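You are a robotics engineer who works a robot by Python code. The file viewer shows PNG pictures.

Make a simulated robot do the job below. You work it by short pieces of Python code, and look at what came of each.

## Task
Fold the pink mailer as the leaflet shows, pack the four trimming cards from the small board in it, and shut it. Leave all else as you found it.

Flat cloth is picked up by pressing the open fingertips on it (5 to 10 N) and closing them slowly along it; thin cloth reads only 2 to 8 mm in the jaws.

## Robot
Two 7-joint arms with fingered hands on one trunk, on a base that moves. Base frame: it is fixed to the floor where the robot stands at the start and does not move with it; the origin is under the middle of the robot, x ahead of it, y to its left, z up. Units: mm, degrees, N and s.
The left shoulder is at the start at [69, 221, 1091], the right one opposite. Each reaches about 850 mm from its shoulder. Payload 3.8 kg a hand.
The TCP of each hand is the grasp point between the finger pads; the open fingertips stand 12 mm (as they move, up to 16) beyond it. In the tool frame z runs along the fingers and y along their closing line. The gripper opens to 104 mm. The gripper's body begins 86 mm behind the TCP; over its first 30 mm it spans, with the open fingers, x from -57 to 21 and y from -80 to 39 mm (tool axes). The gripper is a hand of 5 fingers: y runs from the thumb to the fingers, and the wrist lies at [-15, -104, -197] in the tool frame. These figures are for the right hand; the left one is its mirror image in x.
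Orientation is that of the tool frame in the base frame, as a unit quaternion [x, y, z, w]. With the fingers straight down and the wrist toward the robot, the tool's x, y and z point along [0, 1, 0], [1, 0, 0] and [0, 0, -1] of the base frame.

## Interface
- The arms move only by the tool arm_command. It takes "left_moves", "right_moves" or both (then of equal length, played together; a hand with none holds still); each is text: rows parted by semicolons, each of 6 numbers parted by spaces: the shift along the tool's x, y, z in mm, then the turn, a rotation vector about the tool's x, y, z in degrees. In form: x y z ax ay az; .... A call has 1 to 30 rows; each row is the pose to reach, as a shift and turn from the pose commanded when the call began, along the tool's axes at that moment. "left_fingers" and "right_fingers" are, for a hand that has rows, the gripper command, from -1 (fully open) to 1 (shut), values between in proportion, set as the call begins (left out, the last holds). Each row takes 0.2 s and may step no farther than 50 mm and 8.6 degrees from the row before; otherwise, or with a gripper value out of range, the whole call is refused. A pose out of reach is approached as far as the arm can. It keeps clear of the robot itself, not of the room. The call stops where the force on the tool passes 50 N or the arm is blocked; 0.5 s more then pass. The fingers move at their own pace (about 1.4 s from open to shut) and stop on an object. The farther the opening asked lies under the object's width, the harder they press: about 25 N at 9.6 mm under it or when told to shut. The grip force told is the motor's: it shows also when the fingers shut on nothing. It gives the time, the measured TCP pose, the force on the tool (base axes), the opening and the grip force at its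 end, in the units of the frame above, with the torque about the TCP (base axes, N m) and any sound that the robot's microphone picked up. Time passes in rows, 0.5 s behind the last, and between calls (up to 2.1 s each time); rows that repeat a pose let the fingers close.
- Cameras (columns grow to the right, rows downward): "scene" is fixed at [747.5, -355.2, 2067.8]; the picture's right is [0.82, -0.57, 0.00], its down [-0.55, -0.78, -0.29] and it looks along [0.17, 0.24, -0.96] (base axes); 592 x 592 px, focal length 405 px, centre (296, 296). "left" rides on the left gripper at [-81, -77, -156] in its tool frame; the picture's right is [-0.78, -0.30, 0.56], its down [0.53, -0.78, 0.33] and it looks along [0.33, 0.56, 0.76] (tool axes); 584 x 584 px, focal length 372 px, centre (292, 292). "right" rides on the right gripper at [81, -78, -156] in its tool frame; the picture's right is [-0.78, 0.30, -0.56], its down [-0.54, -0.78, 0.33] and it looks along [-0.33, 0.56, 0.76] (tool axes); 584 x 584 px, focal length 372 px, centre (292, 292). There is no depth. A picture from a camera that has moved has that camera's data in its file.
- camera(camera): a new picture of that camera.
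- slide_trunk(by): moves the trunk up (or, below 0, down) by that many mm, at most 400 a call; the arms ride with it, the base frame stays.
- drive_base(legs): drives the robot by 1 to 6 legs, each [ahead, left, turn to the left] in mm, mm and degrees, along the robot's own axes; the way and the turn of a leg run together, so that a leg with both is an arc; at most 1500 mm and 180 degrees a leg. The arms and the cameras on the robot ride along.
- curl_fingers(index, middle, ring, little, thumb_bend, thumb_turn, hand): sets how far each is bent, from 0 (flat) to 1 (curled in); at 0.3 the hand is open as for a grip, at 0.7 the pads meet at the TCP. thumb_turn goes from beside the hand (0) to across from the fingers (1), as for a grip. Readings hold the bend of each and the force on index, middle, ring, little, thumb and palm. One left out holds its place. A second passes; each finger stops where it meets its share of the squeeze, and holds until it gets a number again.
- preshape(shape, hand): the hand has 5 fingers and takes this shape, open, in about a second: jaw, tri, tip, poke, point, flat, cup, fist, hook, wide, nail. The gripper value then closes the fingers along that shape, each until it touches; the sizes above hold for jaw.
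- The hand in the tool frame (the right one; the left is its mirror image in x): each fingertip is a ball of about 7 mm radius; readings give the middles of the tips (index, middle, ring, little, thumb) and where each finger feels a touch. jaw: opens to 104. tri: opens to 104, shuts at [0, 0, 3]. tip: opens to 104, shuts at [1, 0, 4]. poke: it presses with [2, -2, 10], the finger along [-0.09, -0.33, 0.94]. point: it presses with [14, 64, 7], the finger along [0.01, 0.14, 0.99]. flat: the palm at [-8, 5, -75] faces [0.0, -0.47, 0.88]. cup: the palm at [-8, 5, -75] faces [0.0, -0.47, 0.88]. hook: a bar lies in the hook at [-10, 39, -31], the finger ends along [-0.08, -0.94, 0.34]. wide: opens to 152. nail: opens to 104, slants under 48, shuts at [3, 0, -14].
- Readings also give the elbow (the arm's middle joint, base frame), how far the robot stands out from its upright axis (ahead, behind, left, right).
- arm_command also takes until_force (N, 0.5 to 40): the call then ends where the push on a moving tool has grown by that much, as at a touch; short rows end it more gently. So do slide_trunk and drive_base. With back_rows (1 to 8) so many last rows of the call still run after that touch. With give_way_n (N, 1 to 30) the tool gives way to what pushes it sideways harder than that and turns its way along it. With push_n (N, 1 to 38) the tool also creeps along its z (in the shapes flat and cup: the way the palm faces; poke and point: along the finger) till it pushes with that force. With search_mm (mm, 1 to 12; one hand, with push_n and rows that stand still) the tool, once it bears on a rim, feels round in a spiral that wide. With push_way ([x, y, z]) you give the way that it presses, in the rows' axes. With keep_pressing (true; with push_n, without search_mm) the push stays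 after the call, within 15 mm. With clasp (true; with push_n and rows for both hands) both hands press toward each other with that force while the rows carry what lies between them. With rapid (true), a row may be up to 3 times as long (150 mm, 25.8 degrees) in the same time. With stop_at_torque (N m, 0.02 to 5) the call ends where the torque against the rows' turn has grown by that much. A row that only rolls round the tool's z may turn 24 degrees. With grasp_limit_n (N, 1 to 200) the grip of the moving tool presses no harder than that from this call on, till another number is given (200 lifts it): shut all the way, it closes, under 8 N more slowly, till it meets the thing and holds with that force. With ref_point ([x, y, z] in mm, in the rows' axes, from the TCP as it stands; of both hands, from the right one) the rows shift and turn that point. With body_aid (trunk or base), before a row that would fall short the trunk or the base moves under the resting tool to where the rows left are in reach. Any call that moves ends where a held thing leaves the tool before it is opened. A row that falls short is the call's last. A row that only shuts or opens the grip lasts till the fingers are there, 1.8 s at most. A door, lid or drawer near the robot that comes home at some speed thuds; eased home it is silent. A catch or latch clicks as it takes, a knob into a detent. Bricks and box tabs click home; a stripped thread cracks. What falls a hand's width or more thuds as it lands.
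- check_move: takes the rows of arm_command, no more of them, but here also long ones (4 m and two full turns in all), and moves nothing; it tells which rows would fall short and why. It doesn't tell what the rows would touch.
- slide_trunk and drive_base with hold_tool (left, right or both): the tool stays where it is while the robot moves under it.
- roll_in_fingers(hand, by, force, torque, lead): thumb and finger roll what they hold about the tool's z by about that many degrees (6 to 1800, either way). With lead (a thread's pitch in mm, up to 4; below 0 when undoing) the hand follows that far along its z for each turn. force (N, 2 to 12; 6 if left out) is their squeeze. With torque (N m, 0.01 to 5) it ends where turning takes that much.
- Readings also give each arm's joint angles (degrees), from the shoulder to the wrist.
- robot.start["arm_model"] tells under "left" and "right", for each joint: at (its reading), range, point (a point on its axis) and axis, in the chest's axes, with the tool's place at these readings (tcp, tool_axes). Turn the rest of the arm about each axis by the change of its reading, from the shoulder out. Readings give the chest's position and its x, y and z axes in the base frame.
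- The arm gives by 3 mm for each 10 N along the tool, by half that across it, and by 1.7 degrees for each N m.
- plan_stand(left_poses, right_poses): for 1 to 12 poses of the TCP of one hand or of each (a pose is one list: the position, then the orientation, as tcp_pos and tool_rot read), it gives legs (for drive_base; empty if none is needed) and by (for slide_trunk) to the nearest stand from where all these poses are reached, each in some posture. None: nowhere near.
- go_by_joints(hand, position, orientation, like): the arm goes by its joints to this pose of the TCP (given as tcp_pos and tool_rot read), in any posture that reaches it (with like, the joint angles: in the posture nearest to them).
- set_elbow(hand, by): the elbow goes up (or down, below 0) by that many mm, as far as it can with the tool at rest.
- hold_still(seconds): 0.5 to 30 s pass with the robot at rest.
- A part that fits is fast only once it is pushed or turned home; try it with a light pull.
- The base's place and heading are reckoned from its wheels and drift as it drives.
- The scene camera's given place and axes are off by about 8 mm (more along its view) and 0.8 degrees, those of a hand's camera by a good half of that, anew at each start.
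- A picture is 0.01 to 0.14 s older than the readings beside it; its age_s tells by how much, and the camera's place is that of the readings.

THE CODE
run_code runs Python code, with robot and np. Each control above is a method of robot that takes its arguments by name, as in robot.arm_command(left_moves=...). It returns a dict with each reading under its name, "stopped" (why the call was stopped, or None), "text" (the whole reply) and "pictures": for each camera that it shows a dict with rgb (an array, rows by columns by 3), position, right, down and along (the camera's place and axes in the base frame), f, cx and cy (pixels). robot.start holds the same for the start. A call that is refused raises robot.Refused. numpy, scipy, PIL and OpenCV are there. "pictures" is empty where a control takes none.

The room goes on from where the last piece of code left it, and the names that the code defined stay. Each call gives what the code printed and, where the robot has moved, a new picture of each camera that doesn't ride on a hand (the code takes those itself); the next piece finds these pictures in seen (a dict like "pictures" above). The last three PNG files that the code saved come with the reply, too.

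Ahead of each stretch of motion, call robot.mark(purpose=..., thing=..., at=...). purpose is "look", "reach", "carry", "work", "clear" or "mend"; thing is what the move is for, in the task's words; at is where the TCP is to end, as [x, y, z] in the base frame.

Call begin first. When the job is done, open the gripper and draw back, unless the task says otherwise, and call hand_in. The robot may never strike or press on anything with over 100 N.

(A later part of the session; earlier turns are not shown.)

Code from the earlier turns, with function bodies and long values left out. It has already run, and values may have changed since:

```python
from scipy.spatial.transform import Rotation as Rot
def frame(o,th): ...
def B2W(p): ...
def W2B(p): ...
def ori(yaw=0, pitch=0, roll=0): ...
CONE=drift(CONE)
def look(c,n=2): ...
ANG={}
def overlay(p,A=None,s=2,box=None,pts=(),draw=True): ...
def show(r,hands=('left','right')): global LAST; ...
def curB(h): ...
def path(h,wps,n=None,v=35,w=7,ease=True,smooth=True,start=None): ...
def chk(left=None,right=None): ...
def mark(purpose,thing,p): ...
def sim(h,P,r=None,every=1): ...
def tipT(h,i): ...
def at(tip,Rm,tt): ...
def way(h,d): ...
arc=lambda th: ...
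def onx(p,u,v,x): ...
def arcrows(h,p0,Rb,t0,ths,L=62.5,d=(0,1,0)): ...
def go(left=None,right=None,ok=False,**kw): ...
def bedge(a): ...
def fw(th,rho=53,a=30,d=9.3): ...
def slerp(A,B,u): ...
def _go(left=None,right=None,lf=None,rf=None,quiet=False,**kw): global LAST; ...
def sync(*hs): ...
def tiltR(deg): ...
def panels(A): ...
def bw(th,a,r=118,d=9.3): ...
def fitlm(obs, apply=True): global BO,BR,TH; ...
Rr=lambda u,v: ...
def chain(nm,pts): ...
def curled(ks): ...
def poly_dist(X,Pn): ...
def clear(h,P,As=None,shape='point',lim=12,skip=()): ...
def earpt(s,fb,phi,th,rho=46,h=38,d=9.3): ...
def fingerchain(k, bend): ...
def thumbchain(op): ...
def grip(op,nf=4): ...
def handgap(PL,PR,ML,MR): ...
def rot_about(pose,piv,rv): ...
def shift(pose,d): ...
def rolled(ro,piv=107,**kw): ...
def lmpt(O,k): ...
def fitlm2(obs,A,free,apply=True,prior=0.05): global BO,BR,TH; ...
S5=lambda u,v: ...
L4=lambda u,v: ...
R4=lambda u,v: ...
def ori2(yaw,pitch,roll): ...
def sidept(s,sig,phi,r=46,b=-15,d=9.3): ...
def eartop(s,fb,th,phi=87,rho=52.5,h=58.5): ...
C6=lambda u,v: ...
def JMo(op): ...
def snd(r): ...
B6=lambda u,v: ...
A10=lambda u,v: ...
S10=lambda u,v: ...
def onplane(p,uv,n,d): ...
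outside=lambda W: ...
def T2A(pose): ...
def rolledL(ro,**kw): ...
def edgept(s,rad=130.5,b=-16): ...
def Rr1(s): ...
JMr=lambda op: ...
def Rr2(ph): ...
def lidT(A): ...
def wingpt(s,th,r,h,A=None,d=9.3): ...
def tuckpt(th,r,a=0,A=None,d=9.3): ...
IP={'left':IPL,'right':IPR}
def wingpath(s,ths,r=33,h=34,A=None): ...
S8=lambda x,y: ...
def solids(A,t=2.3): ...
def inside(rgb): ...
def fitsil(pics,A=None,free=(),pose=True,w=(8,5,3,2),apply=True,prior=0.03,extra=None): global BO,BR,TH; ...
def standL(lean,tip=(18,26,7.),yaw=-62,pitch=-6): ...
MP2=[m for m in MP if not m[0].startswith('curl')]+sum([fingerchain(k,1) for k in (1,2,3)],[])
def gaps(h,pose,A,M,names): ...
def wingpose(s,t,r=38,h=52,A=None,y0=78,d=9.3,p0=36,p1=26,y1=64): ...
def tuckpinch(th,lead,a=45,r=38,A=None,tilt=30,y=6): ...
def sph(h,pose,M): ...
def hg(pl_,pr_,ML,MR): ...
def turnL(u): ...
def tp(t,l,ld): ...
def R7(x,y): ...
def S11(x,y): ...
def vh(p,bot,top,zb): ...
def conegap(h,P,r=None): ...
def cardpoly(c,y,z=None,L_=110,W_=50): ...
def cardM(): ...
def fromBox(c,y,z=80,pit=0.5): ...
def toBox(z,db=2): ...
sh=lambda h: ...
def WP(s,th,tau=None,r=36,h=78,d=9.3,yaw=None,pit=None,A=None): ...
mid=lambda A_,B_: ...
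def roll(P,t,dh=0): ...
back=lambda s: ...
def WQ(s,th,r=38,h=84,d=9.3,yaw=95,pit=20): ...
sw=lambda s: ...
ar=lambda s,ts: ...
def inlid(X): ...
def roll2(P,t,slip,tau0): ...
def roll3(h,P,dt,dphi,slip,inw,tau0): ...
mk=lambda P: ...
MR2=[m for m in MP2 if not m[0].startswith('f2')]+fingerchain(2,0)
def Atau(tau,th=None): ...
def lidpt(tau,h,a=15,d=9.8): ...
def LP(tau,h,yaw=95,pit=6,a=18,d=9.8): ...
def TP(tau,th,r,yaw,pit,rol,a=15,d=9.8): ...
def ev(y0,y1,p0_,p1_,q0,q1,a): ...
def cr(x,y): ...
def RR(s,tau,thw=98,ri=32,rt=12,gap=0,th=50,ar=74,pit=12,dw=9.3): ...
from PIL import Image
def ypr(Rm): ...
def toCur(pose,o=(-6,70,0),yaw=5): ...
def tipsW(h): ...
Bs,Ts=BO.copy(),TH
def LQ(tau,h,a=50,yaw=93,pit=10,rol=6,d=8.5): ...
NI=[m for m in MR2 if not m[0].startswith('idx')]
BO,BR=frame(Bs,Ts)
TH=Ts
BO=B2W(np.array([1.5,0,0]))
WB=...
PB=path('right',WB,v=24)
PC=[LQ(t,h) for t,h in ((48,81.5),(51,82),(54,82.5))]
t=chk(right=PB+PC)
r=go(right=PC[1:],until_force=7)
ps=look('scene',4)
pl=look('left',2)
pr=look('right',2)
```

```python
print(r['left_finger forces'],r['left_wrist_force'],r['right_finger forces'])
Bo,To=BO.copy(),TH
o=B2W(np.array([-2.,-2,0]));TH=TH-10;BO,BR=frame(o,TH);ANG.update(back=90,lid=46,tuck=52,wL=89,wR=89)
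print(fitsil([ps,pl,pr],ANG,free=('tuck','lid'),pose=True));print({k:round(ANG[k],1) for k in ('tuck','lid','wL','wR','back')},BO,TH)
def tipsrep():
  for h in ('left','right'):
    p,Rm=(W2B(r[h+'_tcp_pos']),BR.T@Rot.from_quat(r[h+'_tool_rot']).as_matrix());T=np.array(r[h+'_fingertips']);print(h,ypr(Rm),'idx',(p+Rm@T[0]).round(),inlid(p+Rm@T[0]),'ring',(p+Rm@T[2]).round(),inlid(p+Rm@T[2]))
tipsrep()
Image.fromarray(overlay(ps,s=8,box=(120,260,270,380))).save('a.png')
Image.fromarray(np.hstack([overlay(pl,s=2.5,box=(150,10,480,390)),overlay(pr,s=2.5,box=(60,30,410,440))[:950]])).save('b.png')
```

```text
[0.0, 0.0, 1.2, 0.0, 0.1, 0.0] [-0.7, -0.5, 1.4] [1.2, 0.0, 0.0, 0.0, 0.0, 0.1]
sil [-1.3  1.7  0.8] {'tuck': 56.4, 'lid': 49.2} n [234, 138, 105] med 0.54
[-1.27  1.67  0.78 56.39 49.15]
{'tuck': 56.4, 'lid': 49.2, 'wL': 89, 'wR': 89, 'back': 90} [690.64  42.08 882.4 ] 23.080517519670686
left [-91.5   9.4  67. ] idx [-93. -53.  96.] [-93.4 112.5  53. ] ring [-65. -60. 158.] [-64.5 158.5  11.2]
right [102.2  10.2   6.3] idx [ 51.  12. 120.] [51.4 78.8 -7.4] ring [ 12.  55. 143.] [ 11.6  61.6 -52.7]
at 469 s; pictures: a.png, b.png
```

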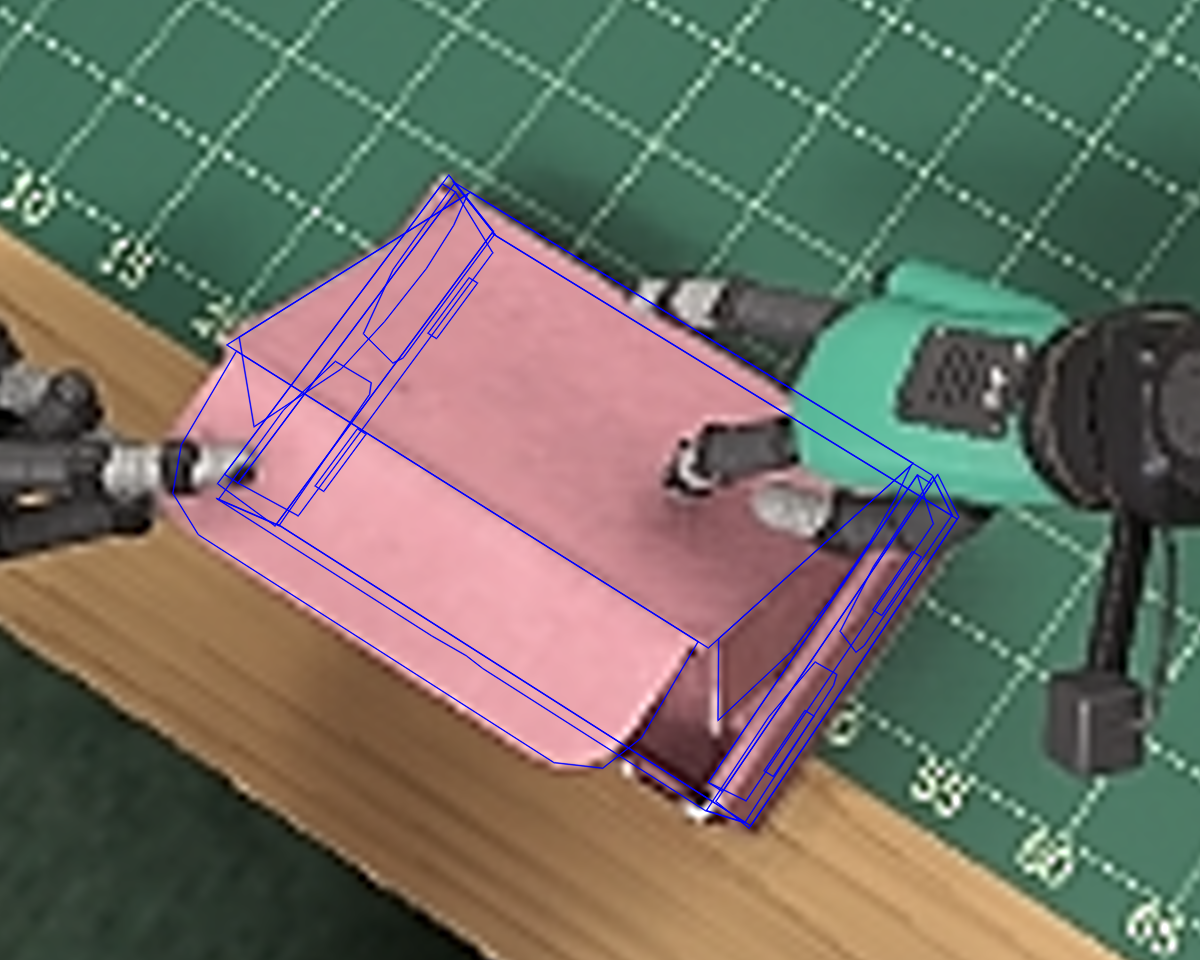

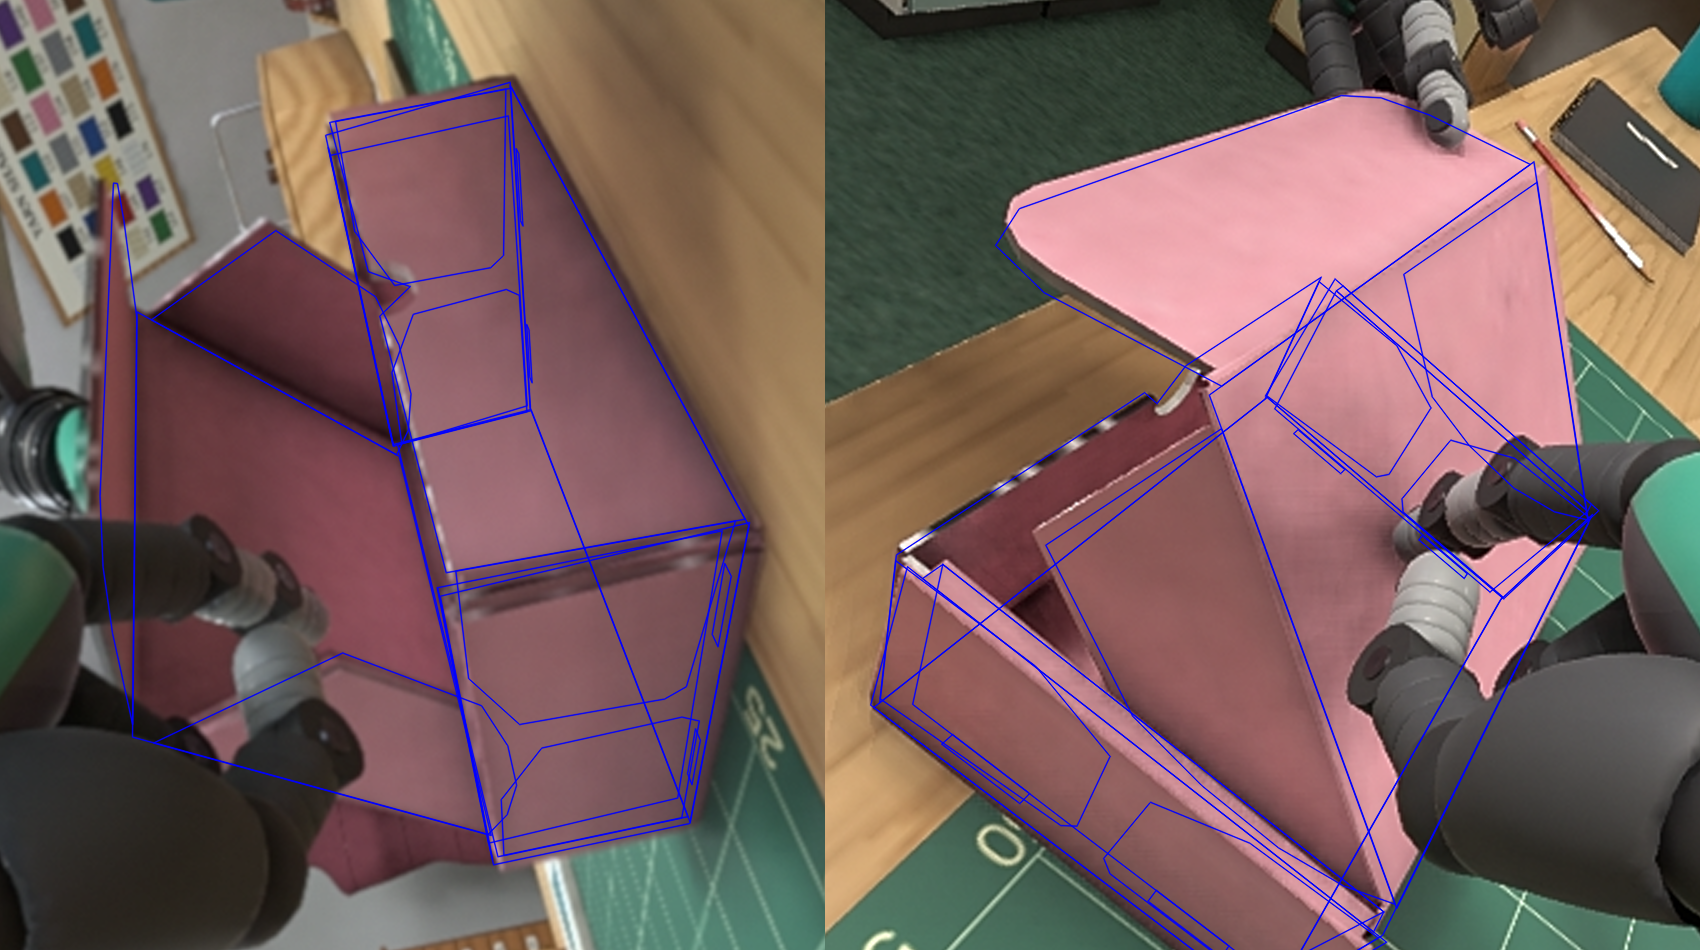

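```python
ANG.update(lid=48.7,tuck=53)
RO=ori(95,4,2)
def rq(X,R_=None): return at(X,RO if R_ is None else R_,IP['right'])
def ridge(tau,phi,a,d=8.5):
    c=lidpt(tau,129.5,a,0);n=np.radians(tau+phi);return c+d*np.array([0,np.cos(n),np.sin(n)])
W1=[rq(lidpt(48.7,88,46,8.6),ori(101,9,5)),rq(lidpt(48.7,103,38,8.8),ori(99,7,4)),rq(lidpt(48.7,118,29,9.0),ori(97,5,3)),rq(ridge(48.7,5,22,9.4)),rq(ridge(48.7,42,18,9.4)),rq(tuckpt(46,4,16,Atau(49.5),8.5)),rq(tuckpt(42,5,16,Atau(51.5),8.5)),rq(tuckpt(40,5,16,Atau(53),8.5))]
print([(p+Rm@IP['right']).round(1).tolist() for p,Rm in W1])
print([gaps('right',w,ANG,NI,('lid','tuck')) for w in W1[1:6:2]]);handgap([curB('left')]*len(W1),W1,MR2,MR2)
t=chk(right=W1);assert 'every row' in t
mark('mend','lid of the pink mailer',W1[-1][0])
r=go(right=W1,until_force=7)
ps=look('scene',4);pl=look('left',2);pr=look('right',2)
ANG.update(lid=53,tuck=42)
print(r['left_finger forces']);tipsrep()
Image.fromarray(overlay(ps,s=8,box=(120,260,270,380))).save('a.png')
Image.fromarray(np.hstack([overlay(pl,s=1.6),overlay(pr,s=1.6)])).save('b.png')
```

```text
[[46.0, 6.6, 127.0], [38.0, -4.6, 137.1], [29.0, -15.7, 147.1], [22.0, -24.7, 155.5], [18.0, -30.4, 157.4], [16.0, -36.3, 154.7], [16.0, -39.9, 151.3], [16.0, -41.9, 148.7]]
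[{'lid': (14, 'th', 152), 'tuck': (22, 'th', 155)}, {'lid': (16, 'th', 173), 'tuck': (16, 'th', 173)}, {'lid': (14, 'th', 172), 'tuck': (14, 'th', 172)}]
hands: ['f2T-idxT 119', 'f2T-idxT 105', 'f2T-idxT 91', 'f2T-idxT 81', 'f2T-idxT 76', 'f2T-idxT 72', 'f2T-idxT 71', 'f2T-idxT 70']
check: every row is in reach
right fingertips at the last pose, as now bent (base frame): [[659.0, 12.0, 1031.0], [717.0, -40.0, 1083.0], [686.0, 63.0, 1056.0], [742.0, -31.0, 1091.0], [672.0, -19.0, 1056.0]]
t 473.4 stopped: None
  > right joints allow a turn about the tool's z of: [180.0, -150.0]
  > right_touch: [[14.3, 63.4, 5.0], -, -, -, -]
 right: tcp [ 76.6 -20.7 144.5] ypr [95.2  4.3  2.1] F [-0.6  1.   2. ] open 27.2 ff [2.0, 0.0, 0.0, 0.0, 0.0, 0.0] elbow [ 439. -196.  260.] q [ 45.  57. -40. 113.  98. -74. -40.]
[0.0, 0.0, 0.1, 0.0, 0.0, 0.0]
left [-91.5   9.2  67. ] idx [-94. -53.  95.] [-93.7 115.4  45.8] ring [-68. -56. 155.] [-67.6 153.8  -0.2]
right [95.2  4.3  2.1] idx [ 15. -40. 151.] [ 15.4 138.2  -6.4] ring [-21.   5. 174.] [-21.1 117.1 -51.6]
at 473 s; pictures: scene, a.png, b.png
```

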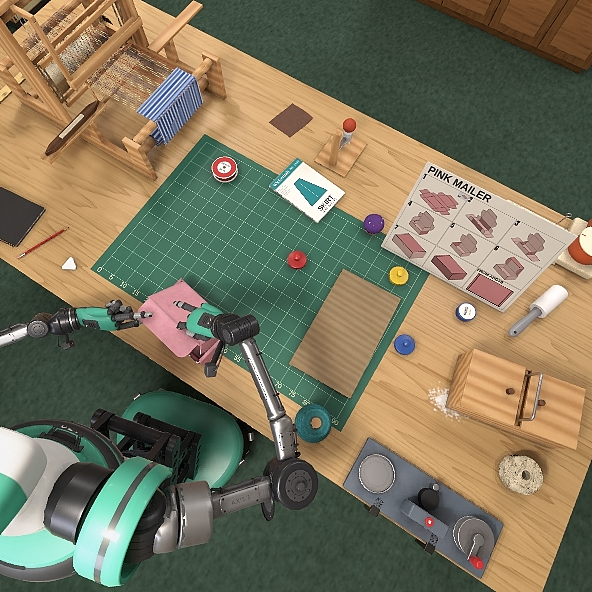

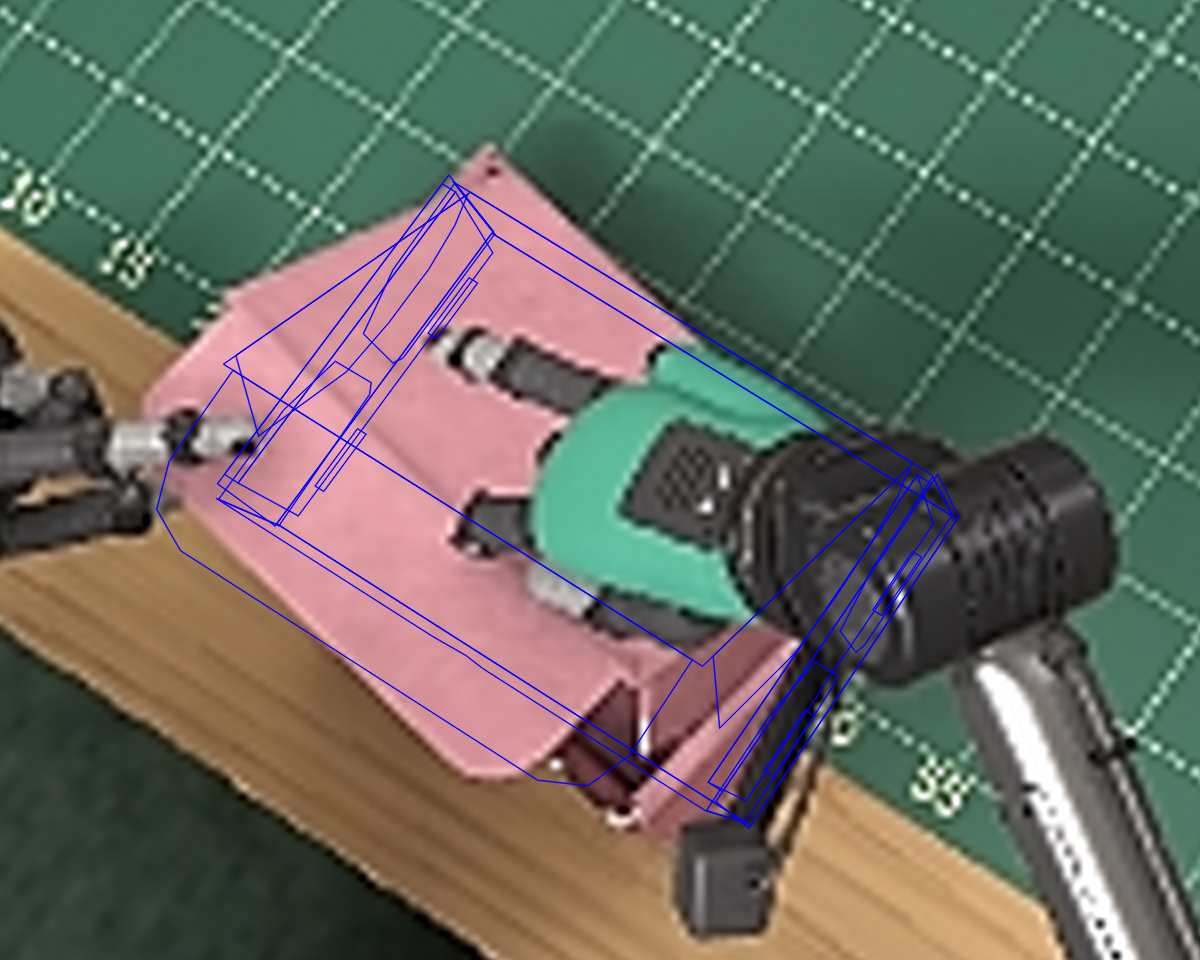

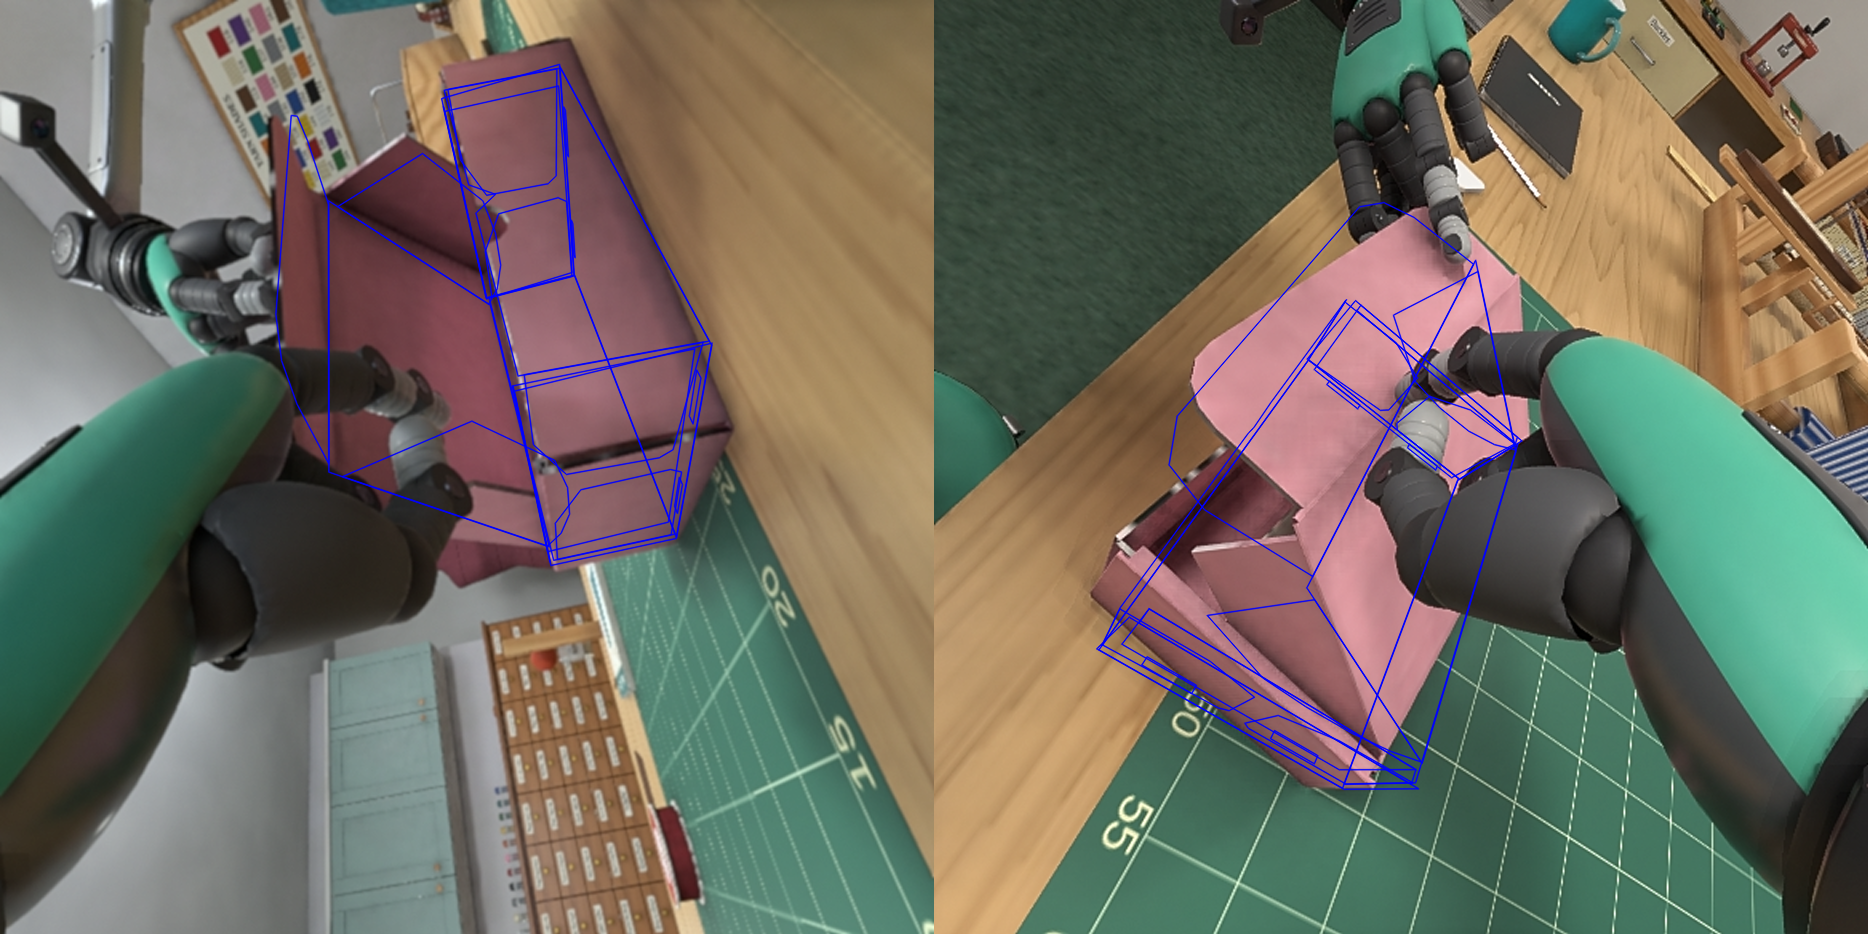

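```python
o=B2W(np.array([-6.,0,0]));TH=TH-12;BO,BR=frame(o,TH);ANG.update(back=90,lid=52,tuck=42,wL=89,wR=89)
print(fitsil([ps,pl,pr],ANG,free=('tuck','lid'),pose=True));print({k:round(ANG[k],1) for k in ('tuck','lid','wL','wR','back')},BO,TH,bedge(-107),bedge(107))
tipsrep();print(sh('left'),sh('right'),W2B(CONE))
Image.fromarray(overlay(ps,s=8,box=(120,260,270,380))).save('a.png')
Image.fromarray(np.hstack([overlay(pl,s=2.5,box=(150,10,480,390)),overlay(pr,s=2.5,box=(60,120,410,500))[:950]])).save('b.png')
```

```text
sil [-3.1 -1.8  2.1] {'tuck': 54.4, 'lid': 51.5} n [211, 147, 77] med 0.62
[-3.09 -1.76  2.12 54.4  51.47]
{'tuck': 54.4, 'lid': 51.5, 'wL': 89, 'wR': 89, 'back': 90} [685.96  50.29 882.4 ] 13.202182346427385 -172.44973075274493 -137.40719343990503
left [-81.6   9.2  67. ] idx [-74. -65.  95.] [-74.2 124.   56.7] ring [-48. -64. 155.] [-48.  160.1   8.9]
right [105.1   4.3   2.1] idx [ 31. -34. 151.] [ 31.1 133.7  -6.4] ring [-12.   4. 174.] [-12.5 119.2 -47.8]
[ -97. -496.  373.] [ 311. -325.  373.] [447.21  17.71 155.5 ]
at 473 s; pictures: a.png, b.png
```

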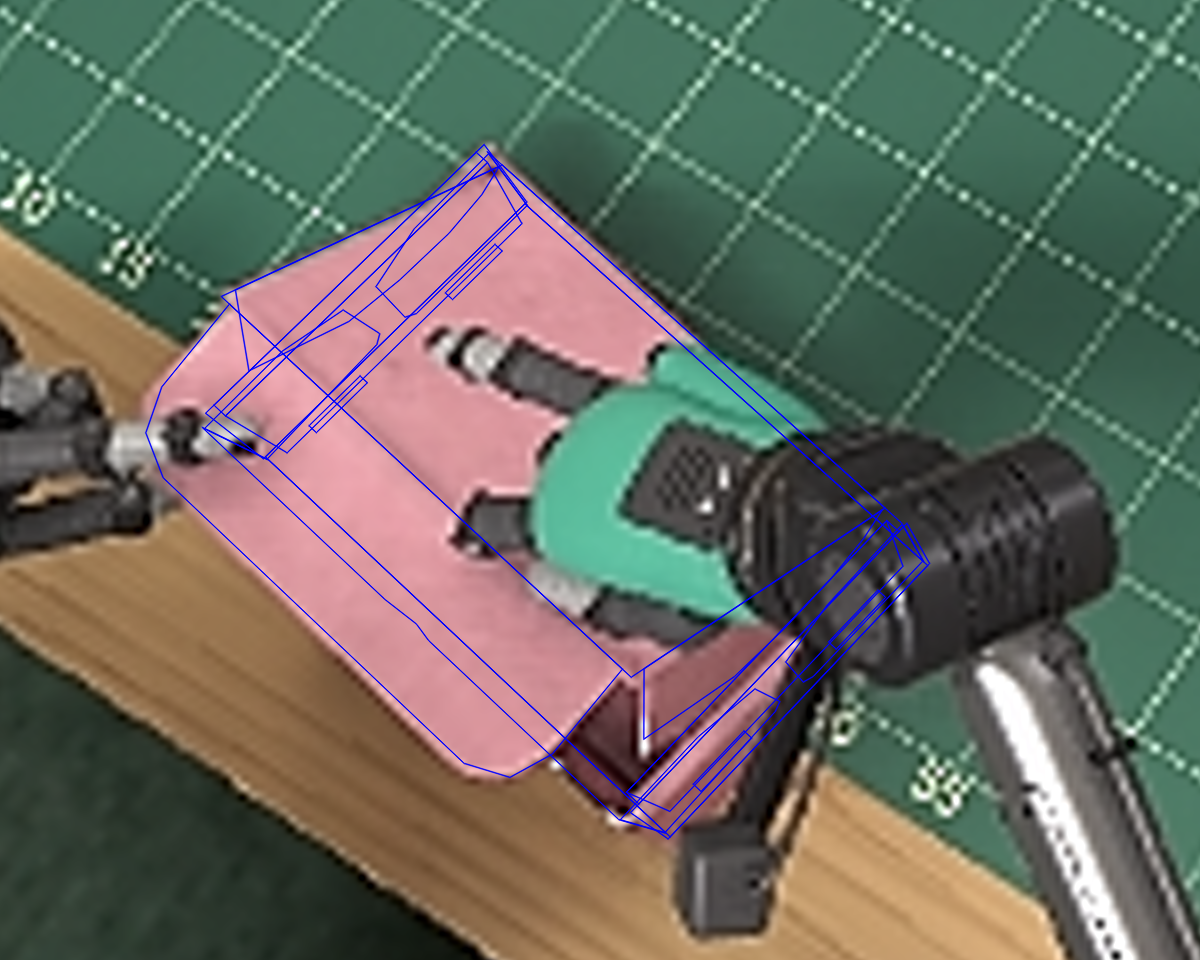

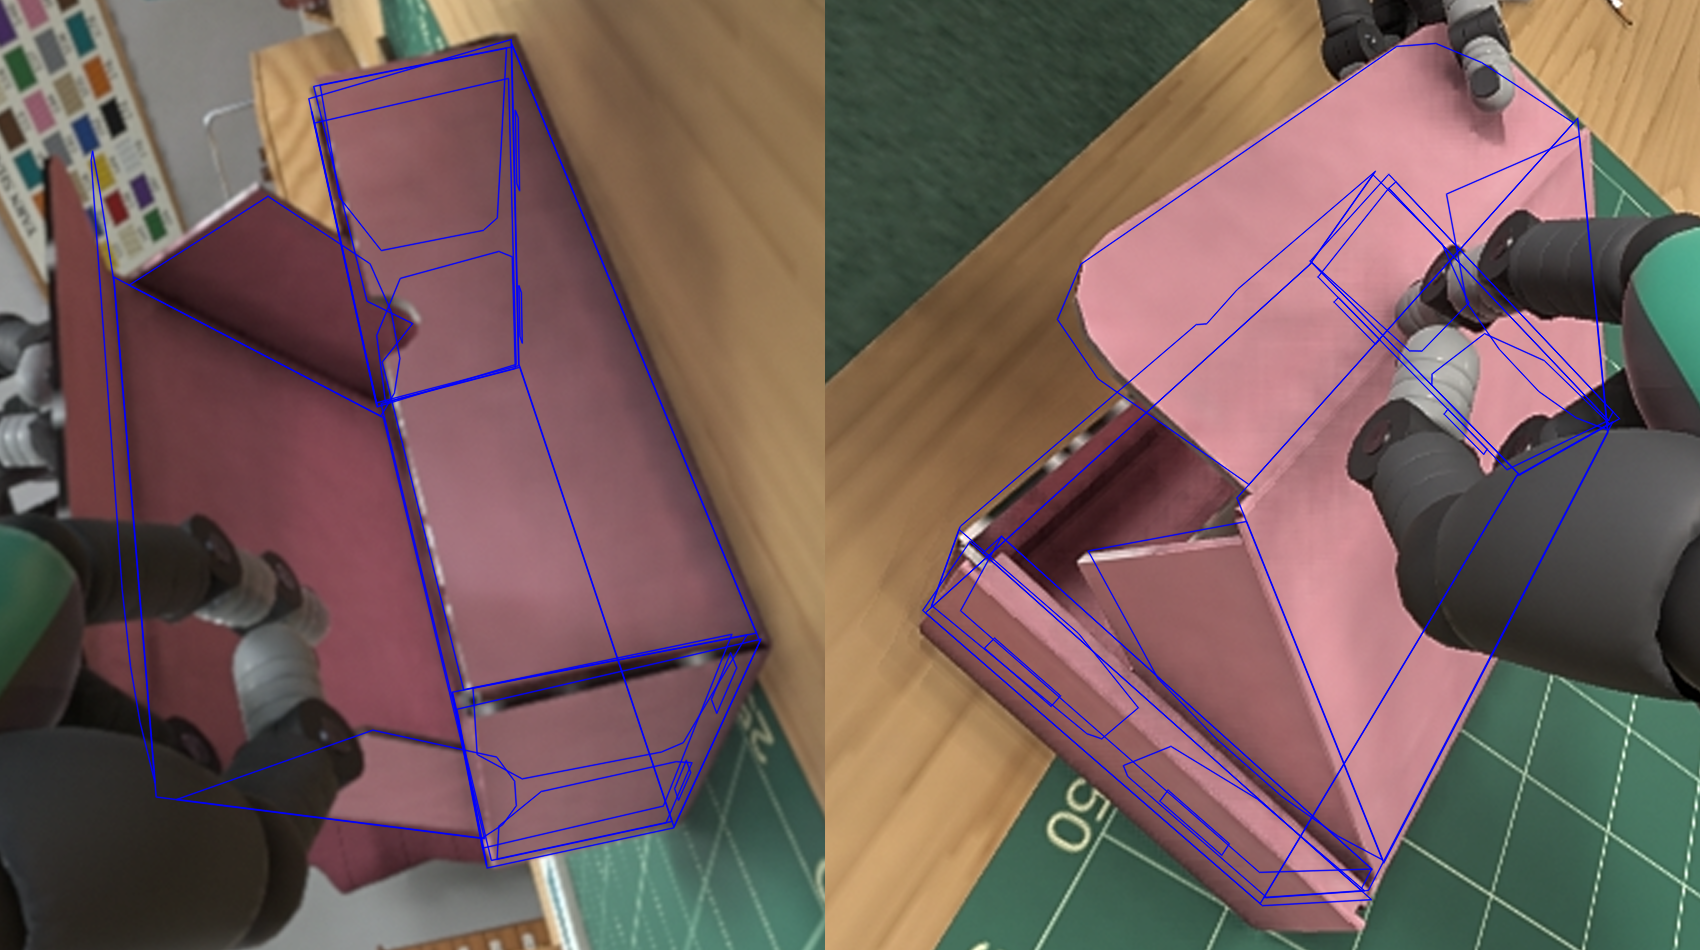

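```python
ANG.update(lid=51.5,tuck=42,front=84)
NL=[m for m in MP2 if not m[0].startswith('idx')];IX=[m for m in MP2 if m[0]=='idx'][:8]
stg=[(51.5,42,48),(52,52,47.5),(52.5,62,47),(53,72,46),(54,82,45),(55,91,44),(57,98,43),(60,103,42),(64,104,40),(68,104,38),(71,103,35)]
hs=[None,127,119,110,105,105,105,105,105,105,105]
def RQ(tau,h,u=1,a=31,d=7.6): return at(lidpt(tau,h,a,d),ori(105-15*u,4+7*u,2+10*u),IP['right'])
Rs=[curB('right')]+[RQ(t,h,min(1,i/4)) for i,((t,_,_),h) in enumerate(zip(stg,hs)) if h]
print([gaps('right',w,Atau(s[0],s[1]),NI,('lid',))['lid'] for w,s in zip(Rs,stg)])
SHL=sh('left')
for att in ((-55,18,20),(-60,14,18),(-50,20,22),(-62,10,22),(-55,10,16)):
    Ls=[TP(t,th,r_,*att,a=22,d=8) for t,th,r_ in stg]
    g=[min([v[0] for v in gaps('left',w,Atau(s[0],s[1]),NL+IX,('tuck','lid','front','sL','wL')).values()]) for w,s in zip(Ls,stg)]
    print(att,g,[int(np.linalg.norm(w[0]+w[1]@np.array([15,-104,-197.])-SHL)) for w in Ls[::5]],[int(hg(l,q,MP2,MR2)) for l,q in zip(Ls,Rs)])
sim('right',Rs,every=2)
```

```text
[(15, 'th', 166), (15, 'th', 163), (12, 'th', 155), (9, 'th', 147), (6, 'th', 141), (6, 'th', 139), (6, 'th', 137), (7, 'th', 132), (7, 'th', 126), (7, 'th', 119), (7, 'th', 114)]
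(-55, 18, 20) [23, 25, 27, 28, 26, 23, 19, 13, 10, 7, 7] [272, 301, 320] [31, 39, 45, 49, 49, 46, 43, 40, 38, 36, 34]
(-60, 14, 18) [22, 24, 26, 26, 22, 18, 11, 5, 2, 1, 2] [292, 318, 335] [31, 40, 45, 49, 49, 46, 43, 40, 37, 35, 33]
(-50, 20, 22) [24, 26, 28, 30, 30, 28, 25, 21, 18, 15, 14] [255, 285, 307] [30, 39, 44, 48, 49, 46, 43, 40, 38, 36, 34]
(-62, 10, 22) [23, 25, 27, 29, 26, 21, 15, 9, 7, 5, 4] [287, 311, 328] [31, 40, 45, 49, 50, 46, 43, 40, 38, 35, 34]
(-55, 10, 16) [25, 27, 30, 29, 25, 21, 14, 8, 6, 4, 5] [285, 309, 324] [31, 39, 44, 49, 49, 46, 42, 38, 36, 33, 32]
1 [ 88.  -6. 144.] 0.0 [ 45.  57. -41. 114.  97. -74. -39.] elbow [ 477. -112.  259.] d 390
3 [ 90.  -1. 131.] 0.0 [ 41.  59. -39. 112. 100. -69. -36.] elbow [ 486. -121.  255.] d 397
5 [ 92.   0. 116.] 0.0 [ 35.  61. -38. 111. 103. -62. -35.] elbow [ 498. -134.  252.] d 400
7 [ 92.  -3. 111.] 0.0 [ 34.  61. -38. 112. 102. -61. -35.] elbow [ 499. -135.  252.] d 398
9 [ 92. -10. 101.] 0.0 [ 33.  62. -38. 113. 102. -60. -35.] elbow [ 502. -139.  251.] d 394
11 [ 92. -16.  89.] 0.0 [ 31.  62. -39. 113. 101. -58. -36.] elbow [ 504. -143.  249.] d 392
at 473 s; pictures: none, as the robot has not moved
```

```python
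def latt(u): return (-60+8*u,14+5*u,18+4*u)
Ls=[TP(t,th,r_,*latt(min(1,i/7)),a=22,d=8) for i,(t,th,r_) in enumerate(stg)]
W1=[at((-84,-98,98),ori(-80,10,62),IP['left']),at((-76,-130,122),ori(-74,11,46),IP['left']),at((-55,-132,156),ori(-68,12,32),IP['left'])]
P1=path('left',W1,v=28,w=7.5);print(len(P1))
clear('left',P1,ANG,MR2,lim=12)
hov=shift(Ls[0],(0,0,10))
P2=path('left',[at((-8,-104,168),ori(-62,13,22),IP['left']),hov],v=28,w=7,start=P1[-1]);print(len(P2))
clear('left',P2,ANG,MP2,lim=12);sim('left',P1+P2+Ls,every=2)
t=chk(left=P1+P2+Ls);assert 'every row' in t
mark('reach','tuck flap of the pink mailer',hov[0])
r=go(left=P1)
r=show(robot.preshape(shape='point',hand='left'),('left',));print(r['left_fingertips'],r['right_finger forces'])
assert r['left_fingertips'][2][1]<20
r=go(left=P2)
ps=look('scene',4);pl=look('left',2);pr=look('right',2)
print(r['right_finger forces'],r['left_fingertips']);tipsrep()
Image.fromarray(overlay(ps,s=8,box=(120,260,270,380))).save('a.png')
Image.fromarray(np.hstack([overlay(pl,s=1.6),overlay(pr,s=1.6)])).save('b.png')
```

```text
7
1 [-144.  -89.   98.] low camT 53 ['tuck:f2T 7']
2 [-147. -106.   99.] low camT 64 ['tuck:f2T 11']
3 [-145. -123.  105.] low camT 89 []
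4 [-140. -136.  116.] low th 108 []
5 [-134. -141.  127.] low th 122 []
6 [-126. -144.  138.] low th 136 []
7 [-117. -145.  150.] low th 150 []
5
1 [-102. -139.  155.] low th 157 []
2 [ -84. -130.  158.] low th 161 []
3 [ -66. -121.  159.] low idxT 163 []
4 [ -50. -111.  154.] low th 160 []
5 [ -37. -102.  147.] low th 153 []
1 [-144.  -89.   98.] 0.0 [  -1.   67.  -29.  129.  106.  -10. -123.] elbow [-346. -580.  242.] d 324
3 [-145. -123.  105.] 0.0 [ -3.  79. -27. 136.  89.  -8. -91.] elbow [-366. -587.  300.] d 290
5 [-134. -141.  127.] 0.0 [ -4.  82. -18. 141.  75. -20. -59.] elbow [-371. -586.  318.] d 263
7 [-117. -145.  150.] 0.0 [  7.  74. -19. 143.  76. -37. -46.] elbow [-367. -571.  287.] d 253
9 [ -84. -130.  158.] 0.0 [ 20.  60. -28. 142.  68. -52. -33.] elbow [-352. -526.  231.] d 260
11 [ -50. -111.  154.] 0.0 [ 27.  49. -36. 138.  62. -60. -25.] elbow [-330. -478.  196.] d 280
13 [ -37. -102.  137.] 0.0 [ 27.  45. -39. 135.  59. -60. -24.] elbow [-320. -469.  184.] d 293
15 [ -36. -104.  117.] 0.0 [ 22.  46. -39. 136.  52. -55. -23.] elbow [-315. -487.  177.] d 289
17 [-35. -99.  98.] 0.0 [ 18.  45. -40. 135.  46. -51. -22.] elbow [-307. -498.  168.] d 294
19 [-34. -93.  83.] 0.0 [ 14.  44. -41. 134.  40. -47. -21.] elbow [-297. -507.  159.] d 299
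21 [-33. -93.  66.] 0.0 [ 11.  43. -41. 133.  36. -44. -20.] elbow [-291. -516.  153.] d 305
23 [-33. -94.  55.] 0.0 [ 10.  43. -42. 132.  35. -43. -21.] elbow [-289. -520.  153.] d 310
check: every row is in reach
left fingertips at the last pose, as now bent (base frame): [[625.0, 13.0, 952.0], [559.0, 67.0, 988.0], [664.0, 29.0, 1002.0], [565.0, 89.0, 1005.0], [587.0, 25.0, 965.0]]
t 475.4 stopped: None
  > left joints allow a turn about the tool's z of: [210.0, 0.0]
  > right_touch: [[13.9, 62.8, 5.1], -, -, -, -]
 left: tcp [-116.9 -145.8  150.6] ypr [-68.3  11.8  31.9] F [ 0.5 -0.4  0.9] open 26.5 ff [0.0, 0.0, 0.1, 0.0, 0.0, 0.0] elbow [-378. -564.  323.] q [ 24.  81. -37. 144.  77. -31. -43.]
t 476.3 stopped: None
  > right_touch: [[14.0, 63.1, 5.1], -, -, -, -]
 left: tcp [-117.  -145.6  150.5] ypr [-68.2  11.9  31.9] F [-0.7  0.2  0.5] open 95.8 ff [0.0, 0.0, 0.0, 0.0, 0.0, 0.1] elbow [-378. -564.  323.] q [ 24.  81. -37. 144.  77. -30. -43.]
[[-13.8, 62.0, -0.1], [9.9, -7.0, -56.8], [24.6, -10.8, -59.1], [37.1, -9.7, -67.2], [-18.3, 31.1, -27.0]] [1.7, 0.0, 0.0, 0.1, 0.0, 0.1]
t 477.8 stopped: None
  > left joints allow a turn about the tool's z of: [200.0, -30.0]
  > right_touch: [[13.1, 62.7, 5.3], -, -, -, -]
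 left: tcp [ -37.4 -102.1  146.5] ypr [-60.3  14.   18.2] F [-0.2  0.3 -0.5] open 95.8 ff [0.0, 0.0, 0.1, 0.1, 0.1, 0.1] elbow [-342. -460.  214.] q [ 36.  51. -46. 136.  61. -55. -20.]
[1.5, 0.0, 0.0, 0.0, 0.0, 0.0] [[-13.8, 62.0, -0.1], [9.9, -7.0, -56.8], [25.0, -9.2, -62.1], [37.1, -9.7, -67.2], [-18.3, 31.1, -27.0]]
left [-60.3  14.   18.2] idx [ 22. -83. 157.] [ 22.2 176.7  19.2] ring [ -61. -111.  209.] [-61.4 230.4  -4.1]
right [105.2   4.2   2.1] idx [ 31. -34. 149.] [ 30.7 133.5  -4.9] ring [-13.   3. 174.] [-12.7 119.4 -47.5]
at 478 s; pictures: scene, a.png, b.png
```

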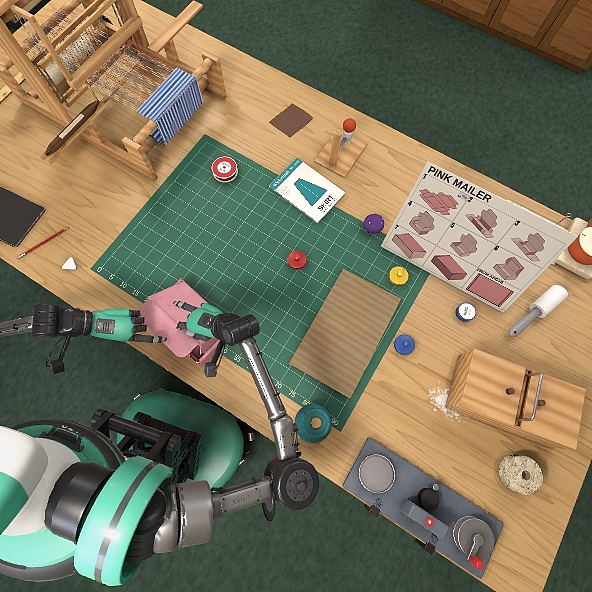

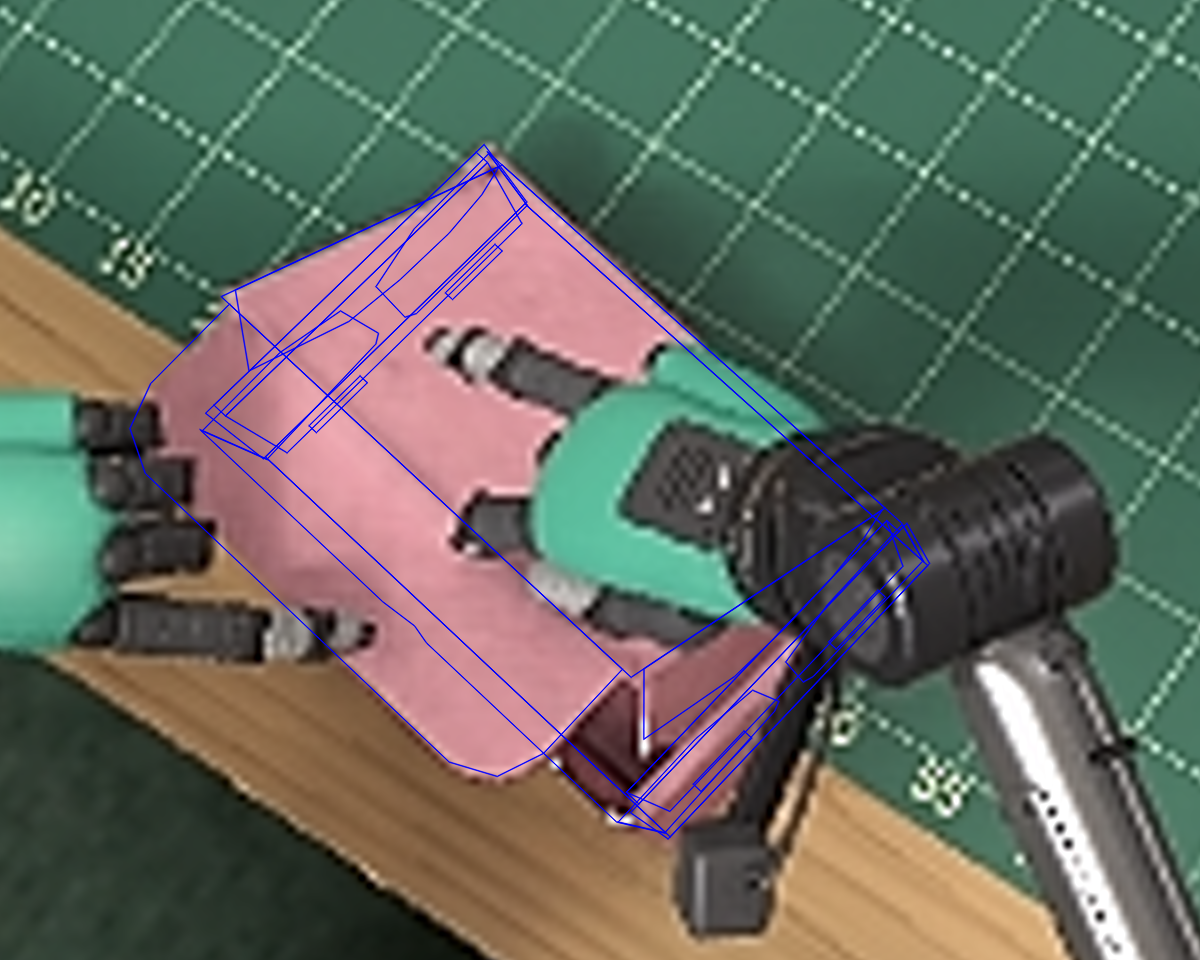

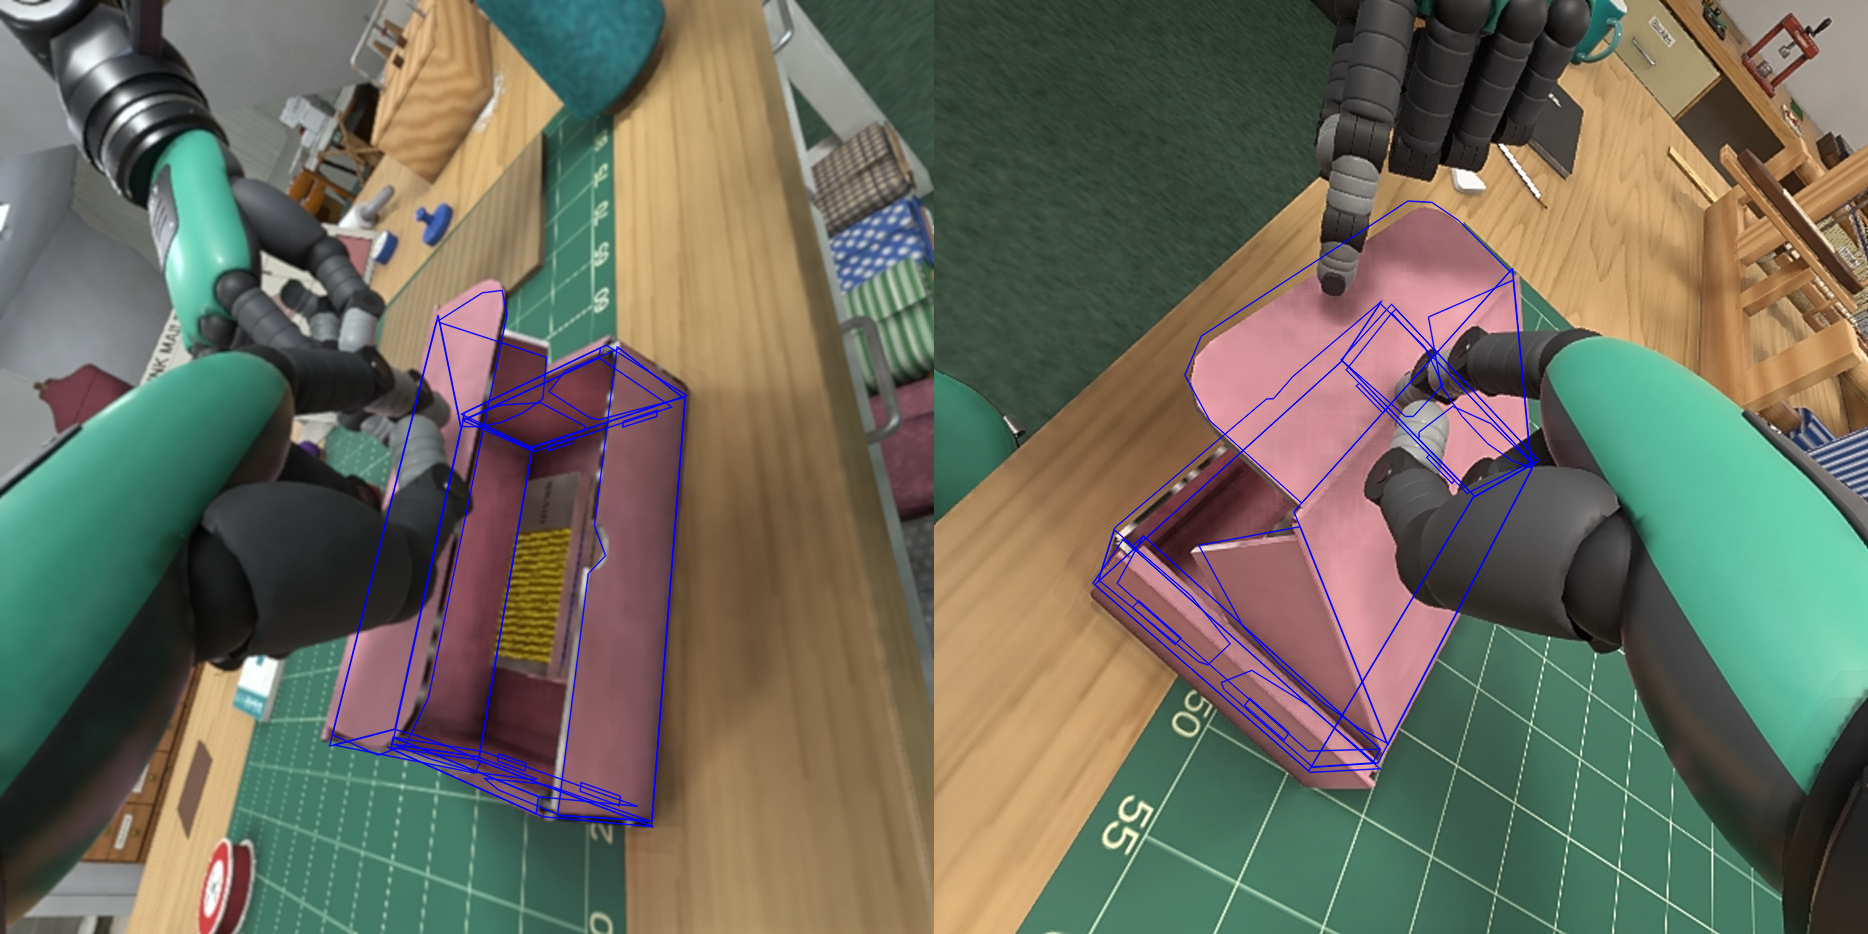

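```python
print(fitsil([ps,pl,pr],ANG,free=('lid',),pose=True,w=(4,3,2)));print({k:round(ANG[k],1) for k in ('tuck','lid','wL','wR','back')},BO,TH)
tipsrep()
pts=[tipsW('left')[0],tipsW('right')[0]]
Image.fromarray(np.hstack([overlay(pl,s=2.5,box=(170,160,460,540),pts=pts),overlay(pr,s=2.5,box=(80,120,410,500),pts=pts)])).save('b.png')
Image.fromarray(overlay(ps,s=8,box=(120,260,270,380),pts=pts)).save('a.png')
```

```text
sil [ 2.8  0.8 -0.4] {'lid': 51.3} n [209, 206, 67] med 0.55
[ 2.82  0.82 -0.39 51.35]
{'tuck': 42, 'lid': 51.3, 'wL': 89, 'wR': 89, 'back': 90} [687.41  47.74 882.4 ] 12.807559545641348
left [-59.9  14.   18.2] idx [ 20. -84. 157.] [ 20.  177.2  20.1] ring [ -63. -112.  209.] [-63.5 231.3  -2.7]
right [105.6   4.2   2.1] idx [ 28. -35. 149.] [ 28.1 134.   -4.2] ring [-16.   2. 174.] [-15.5 120.2 -46.6]
at 478 s; pictures: b.png, a.png
```

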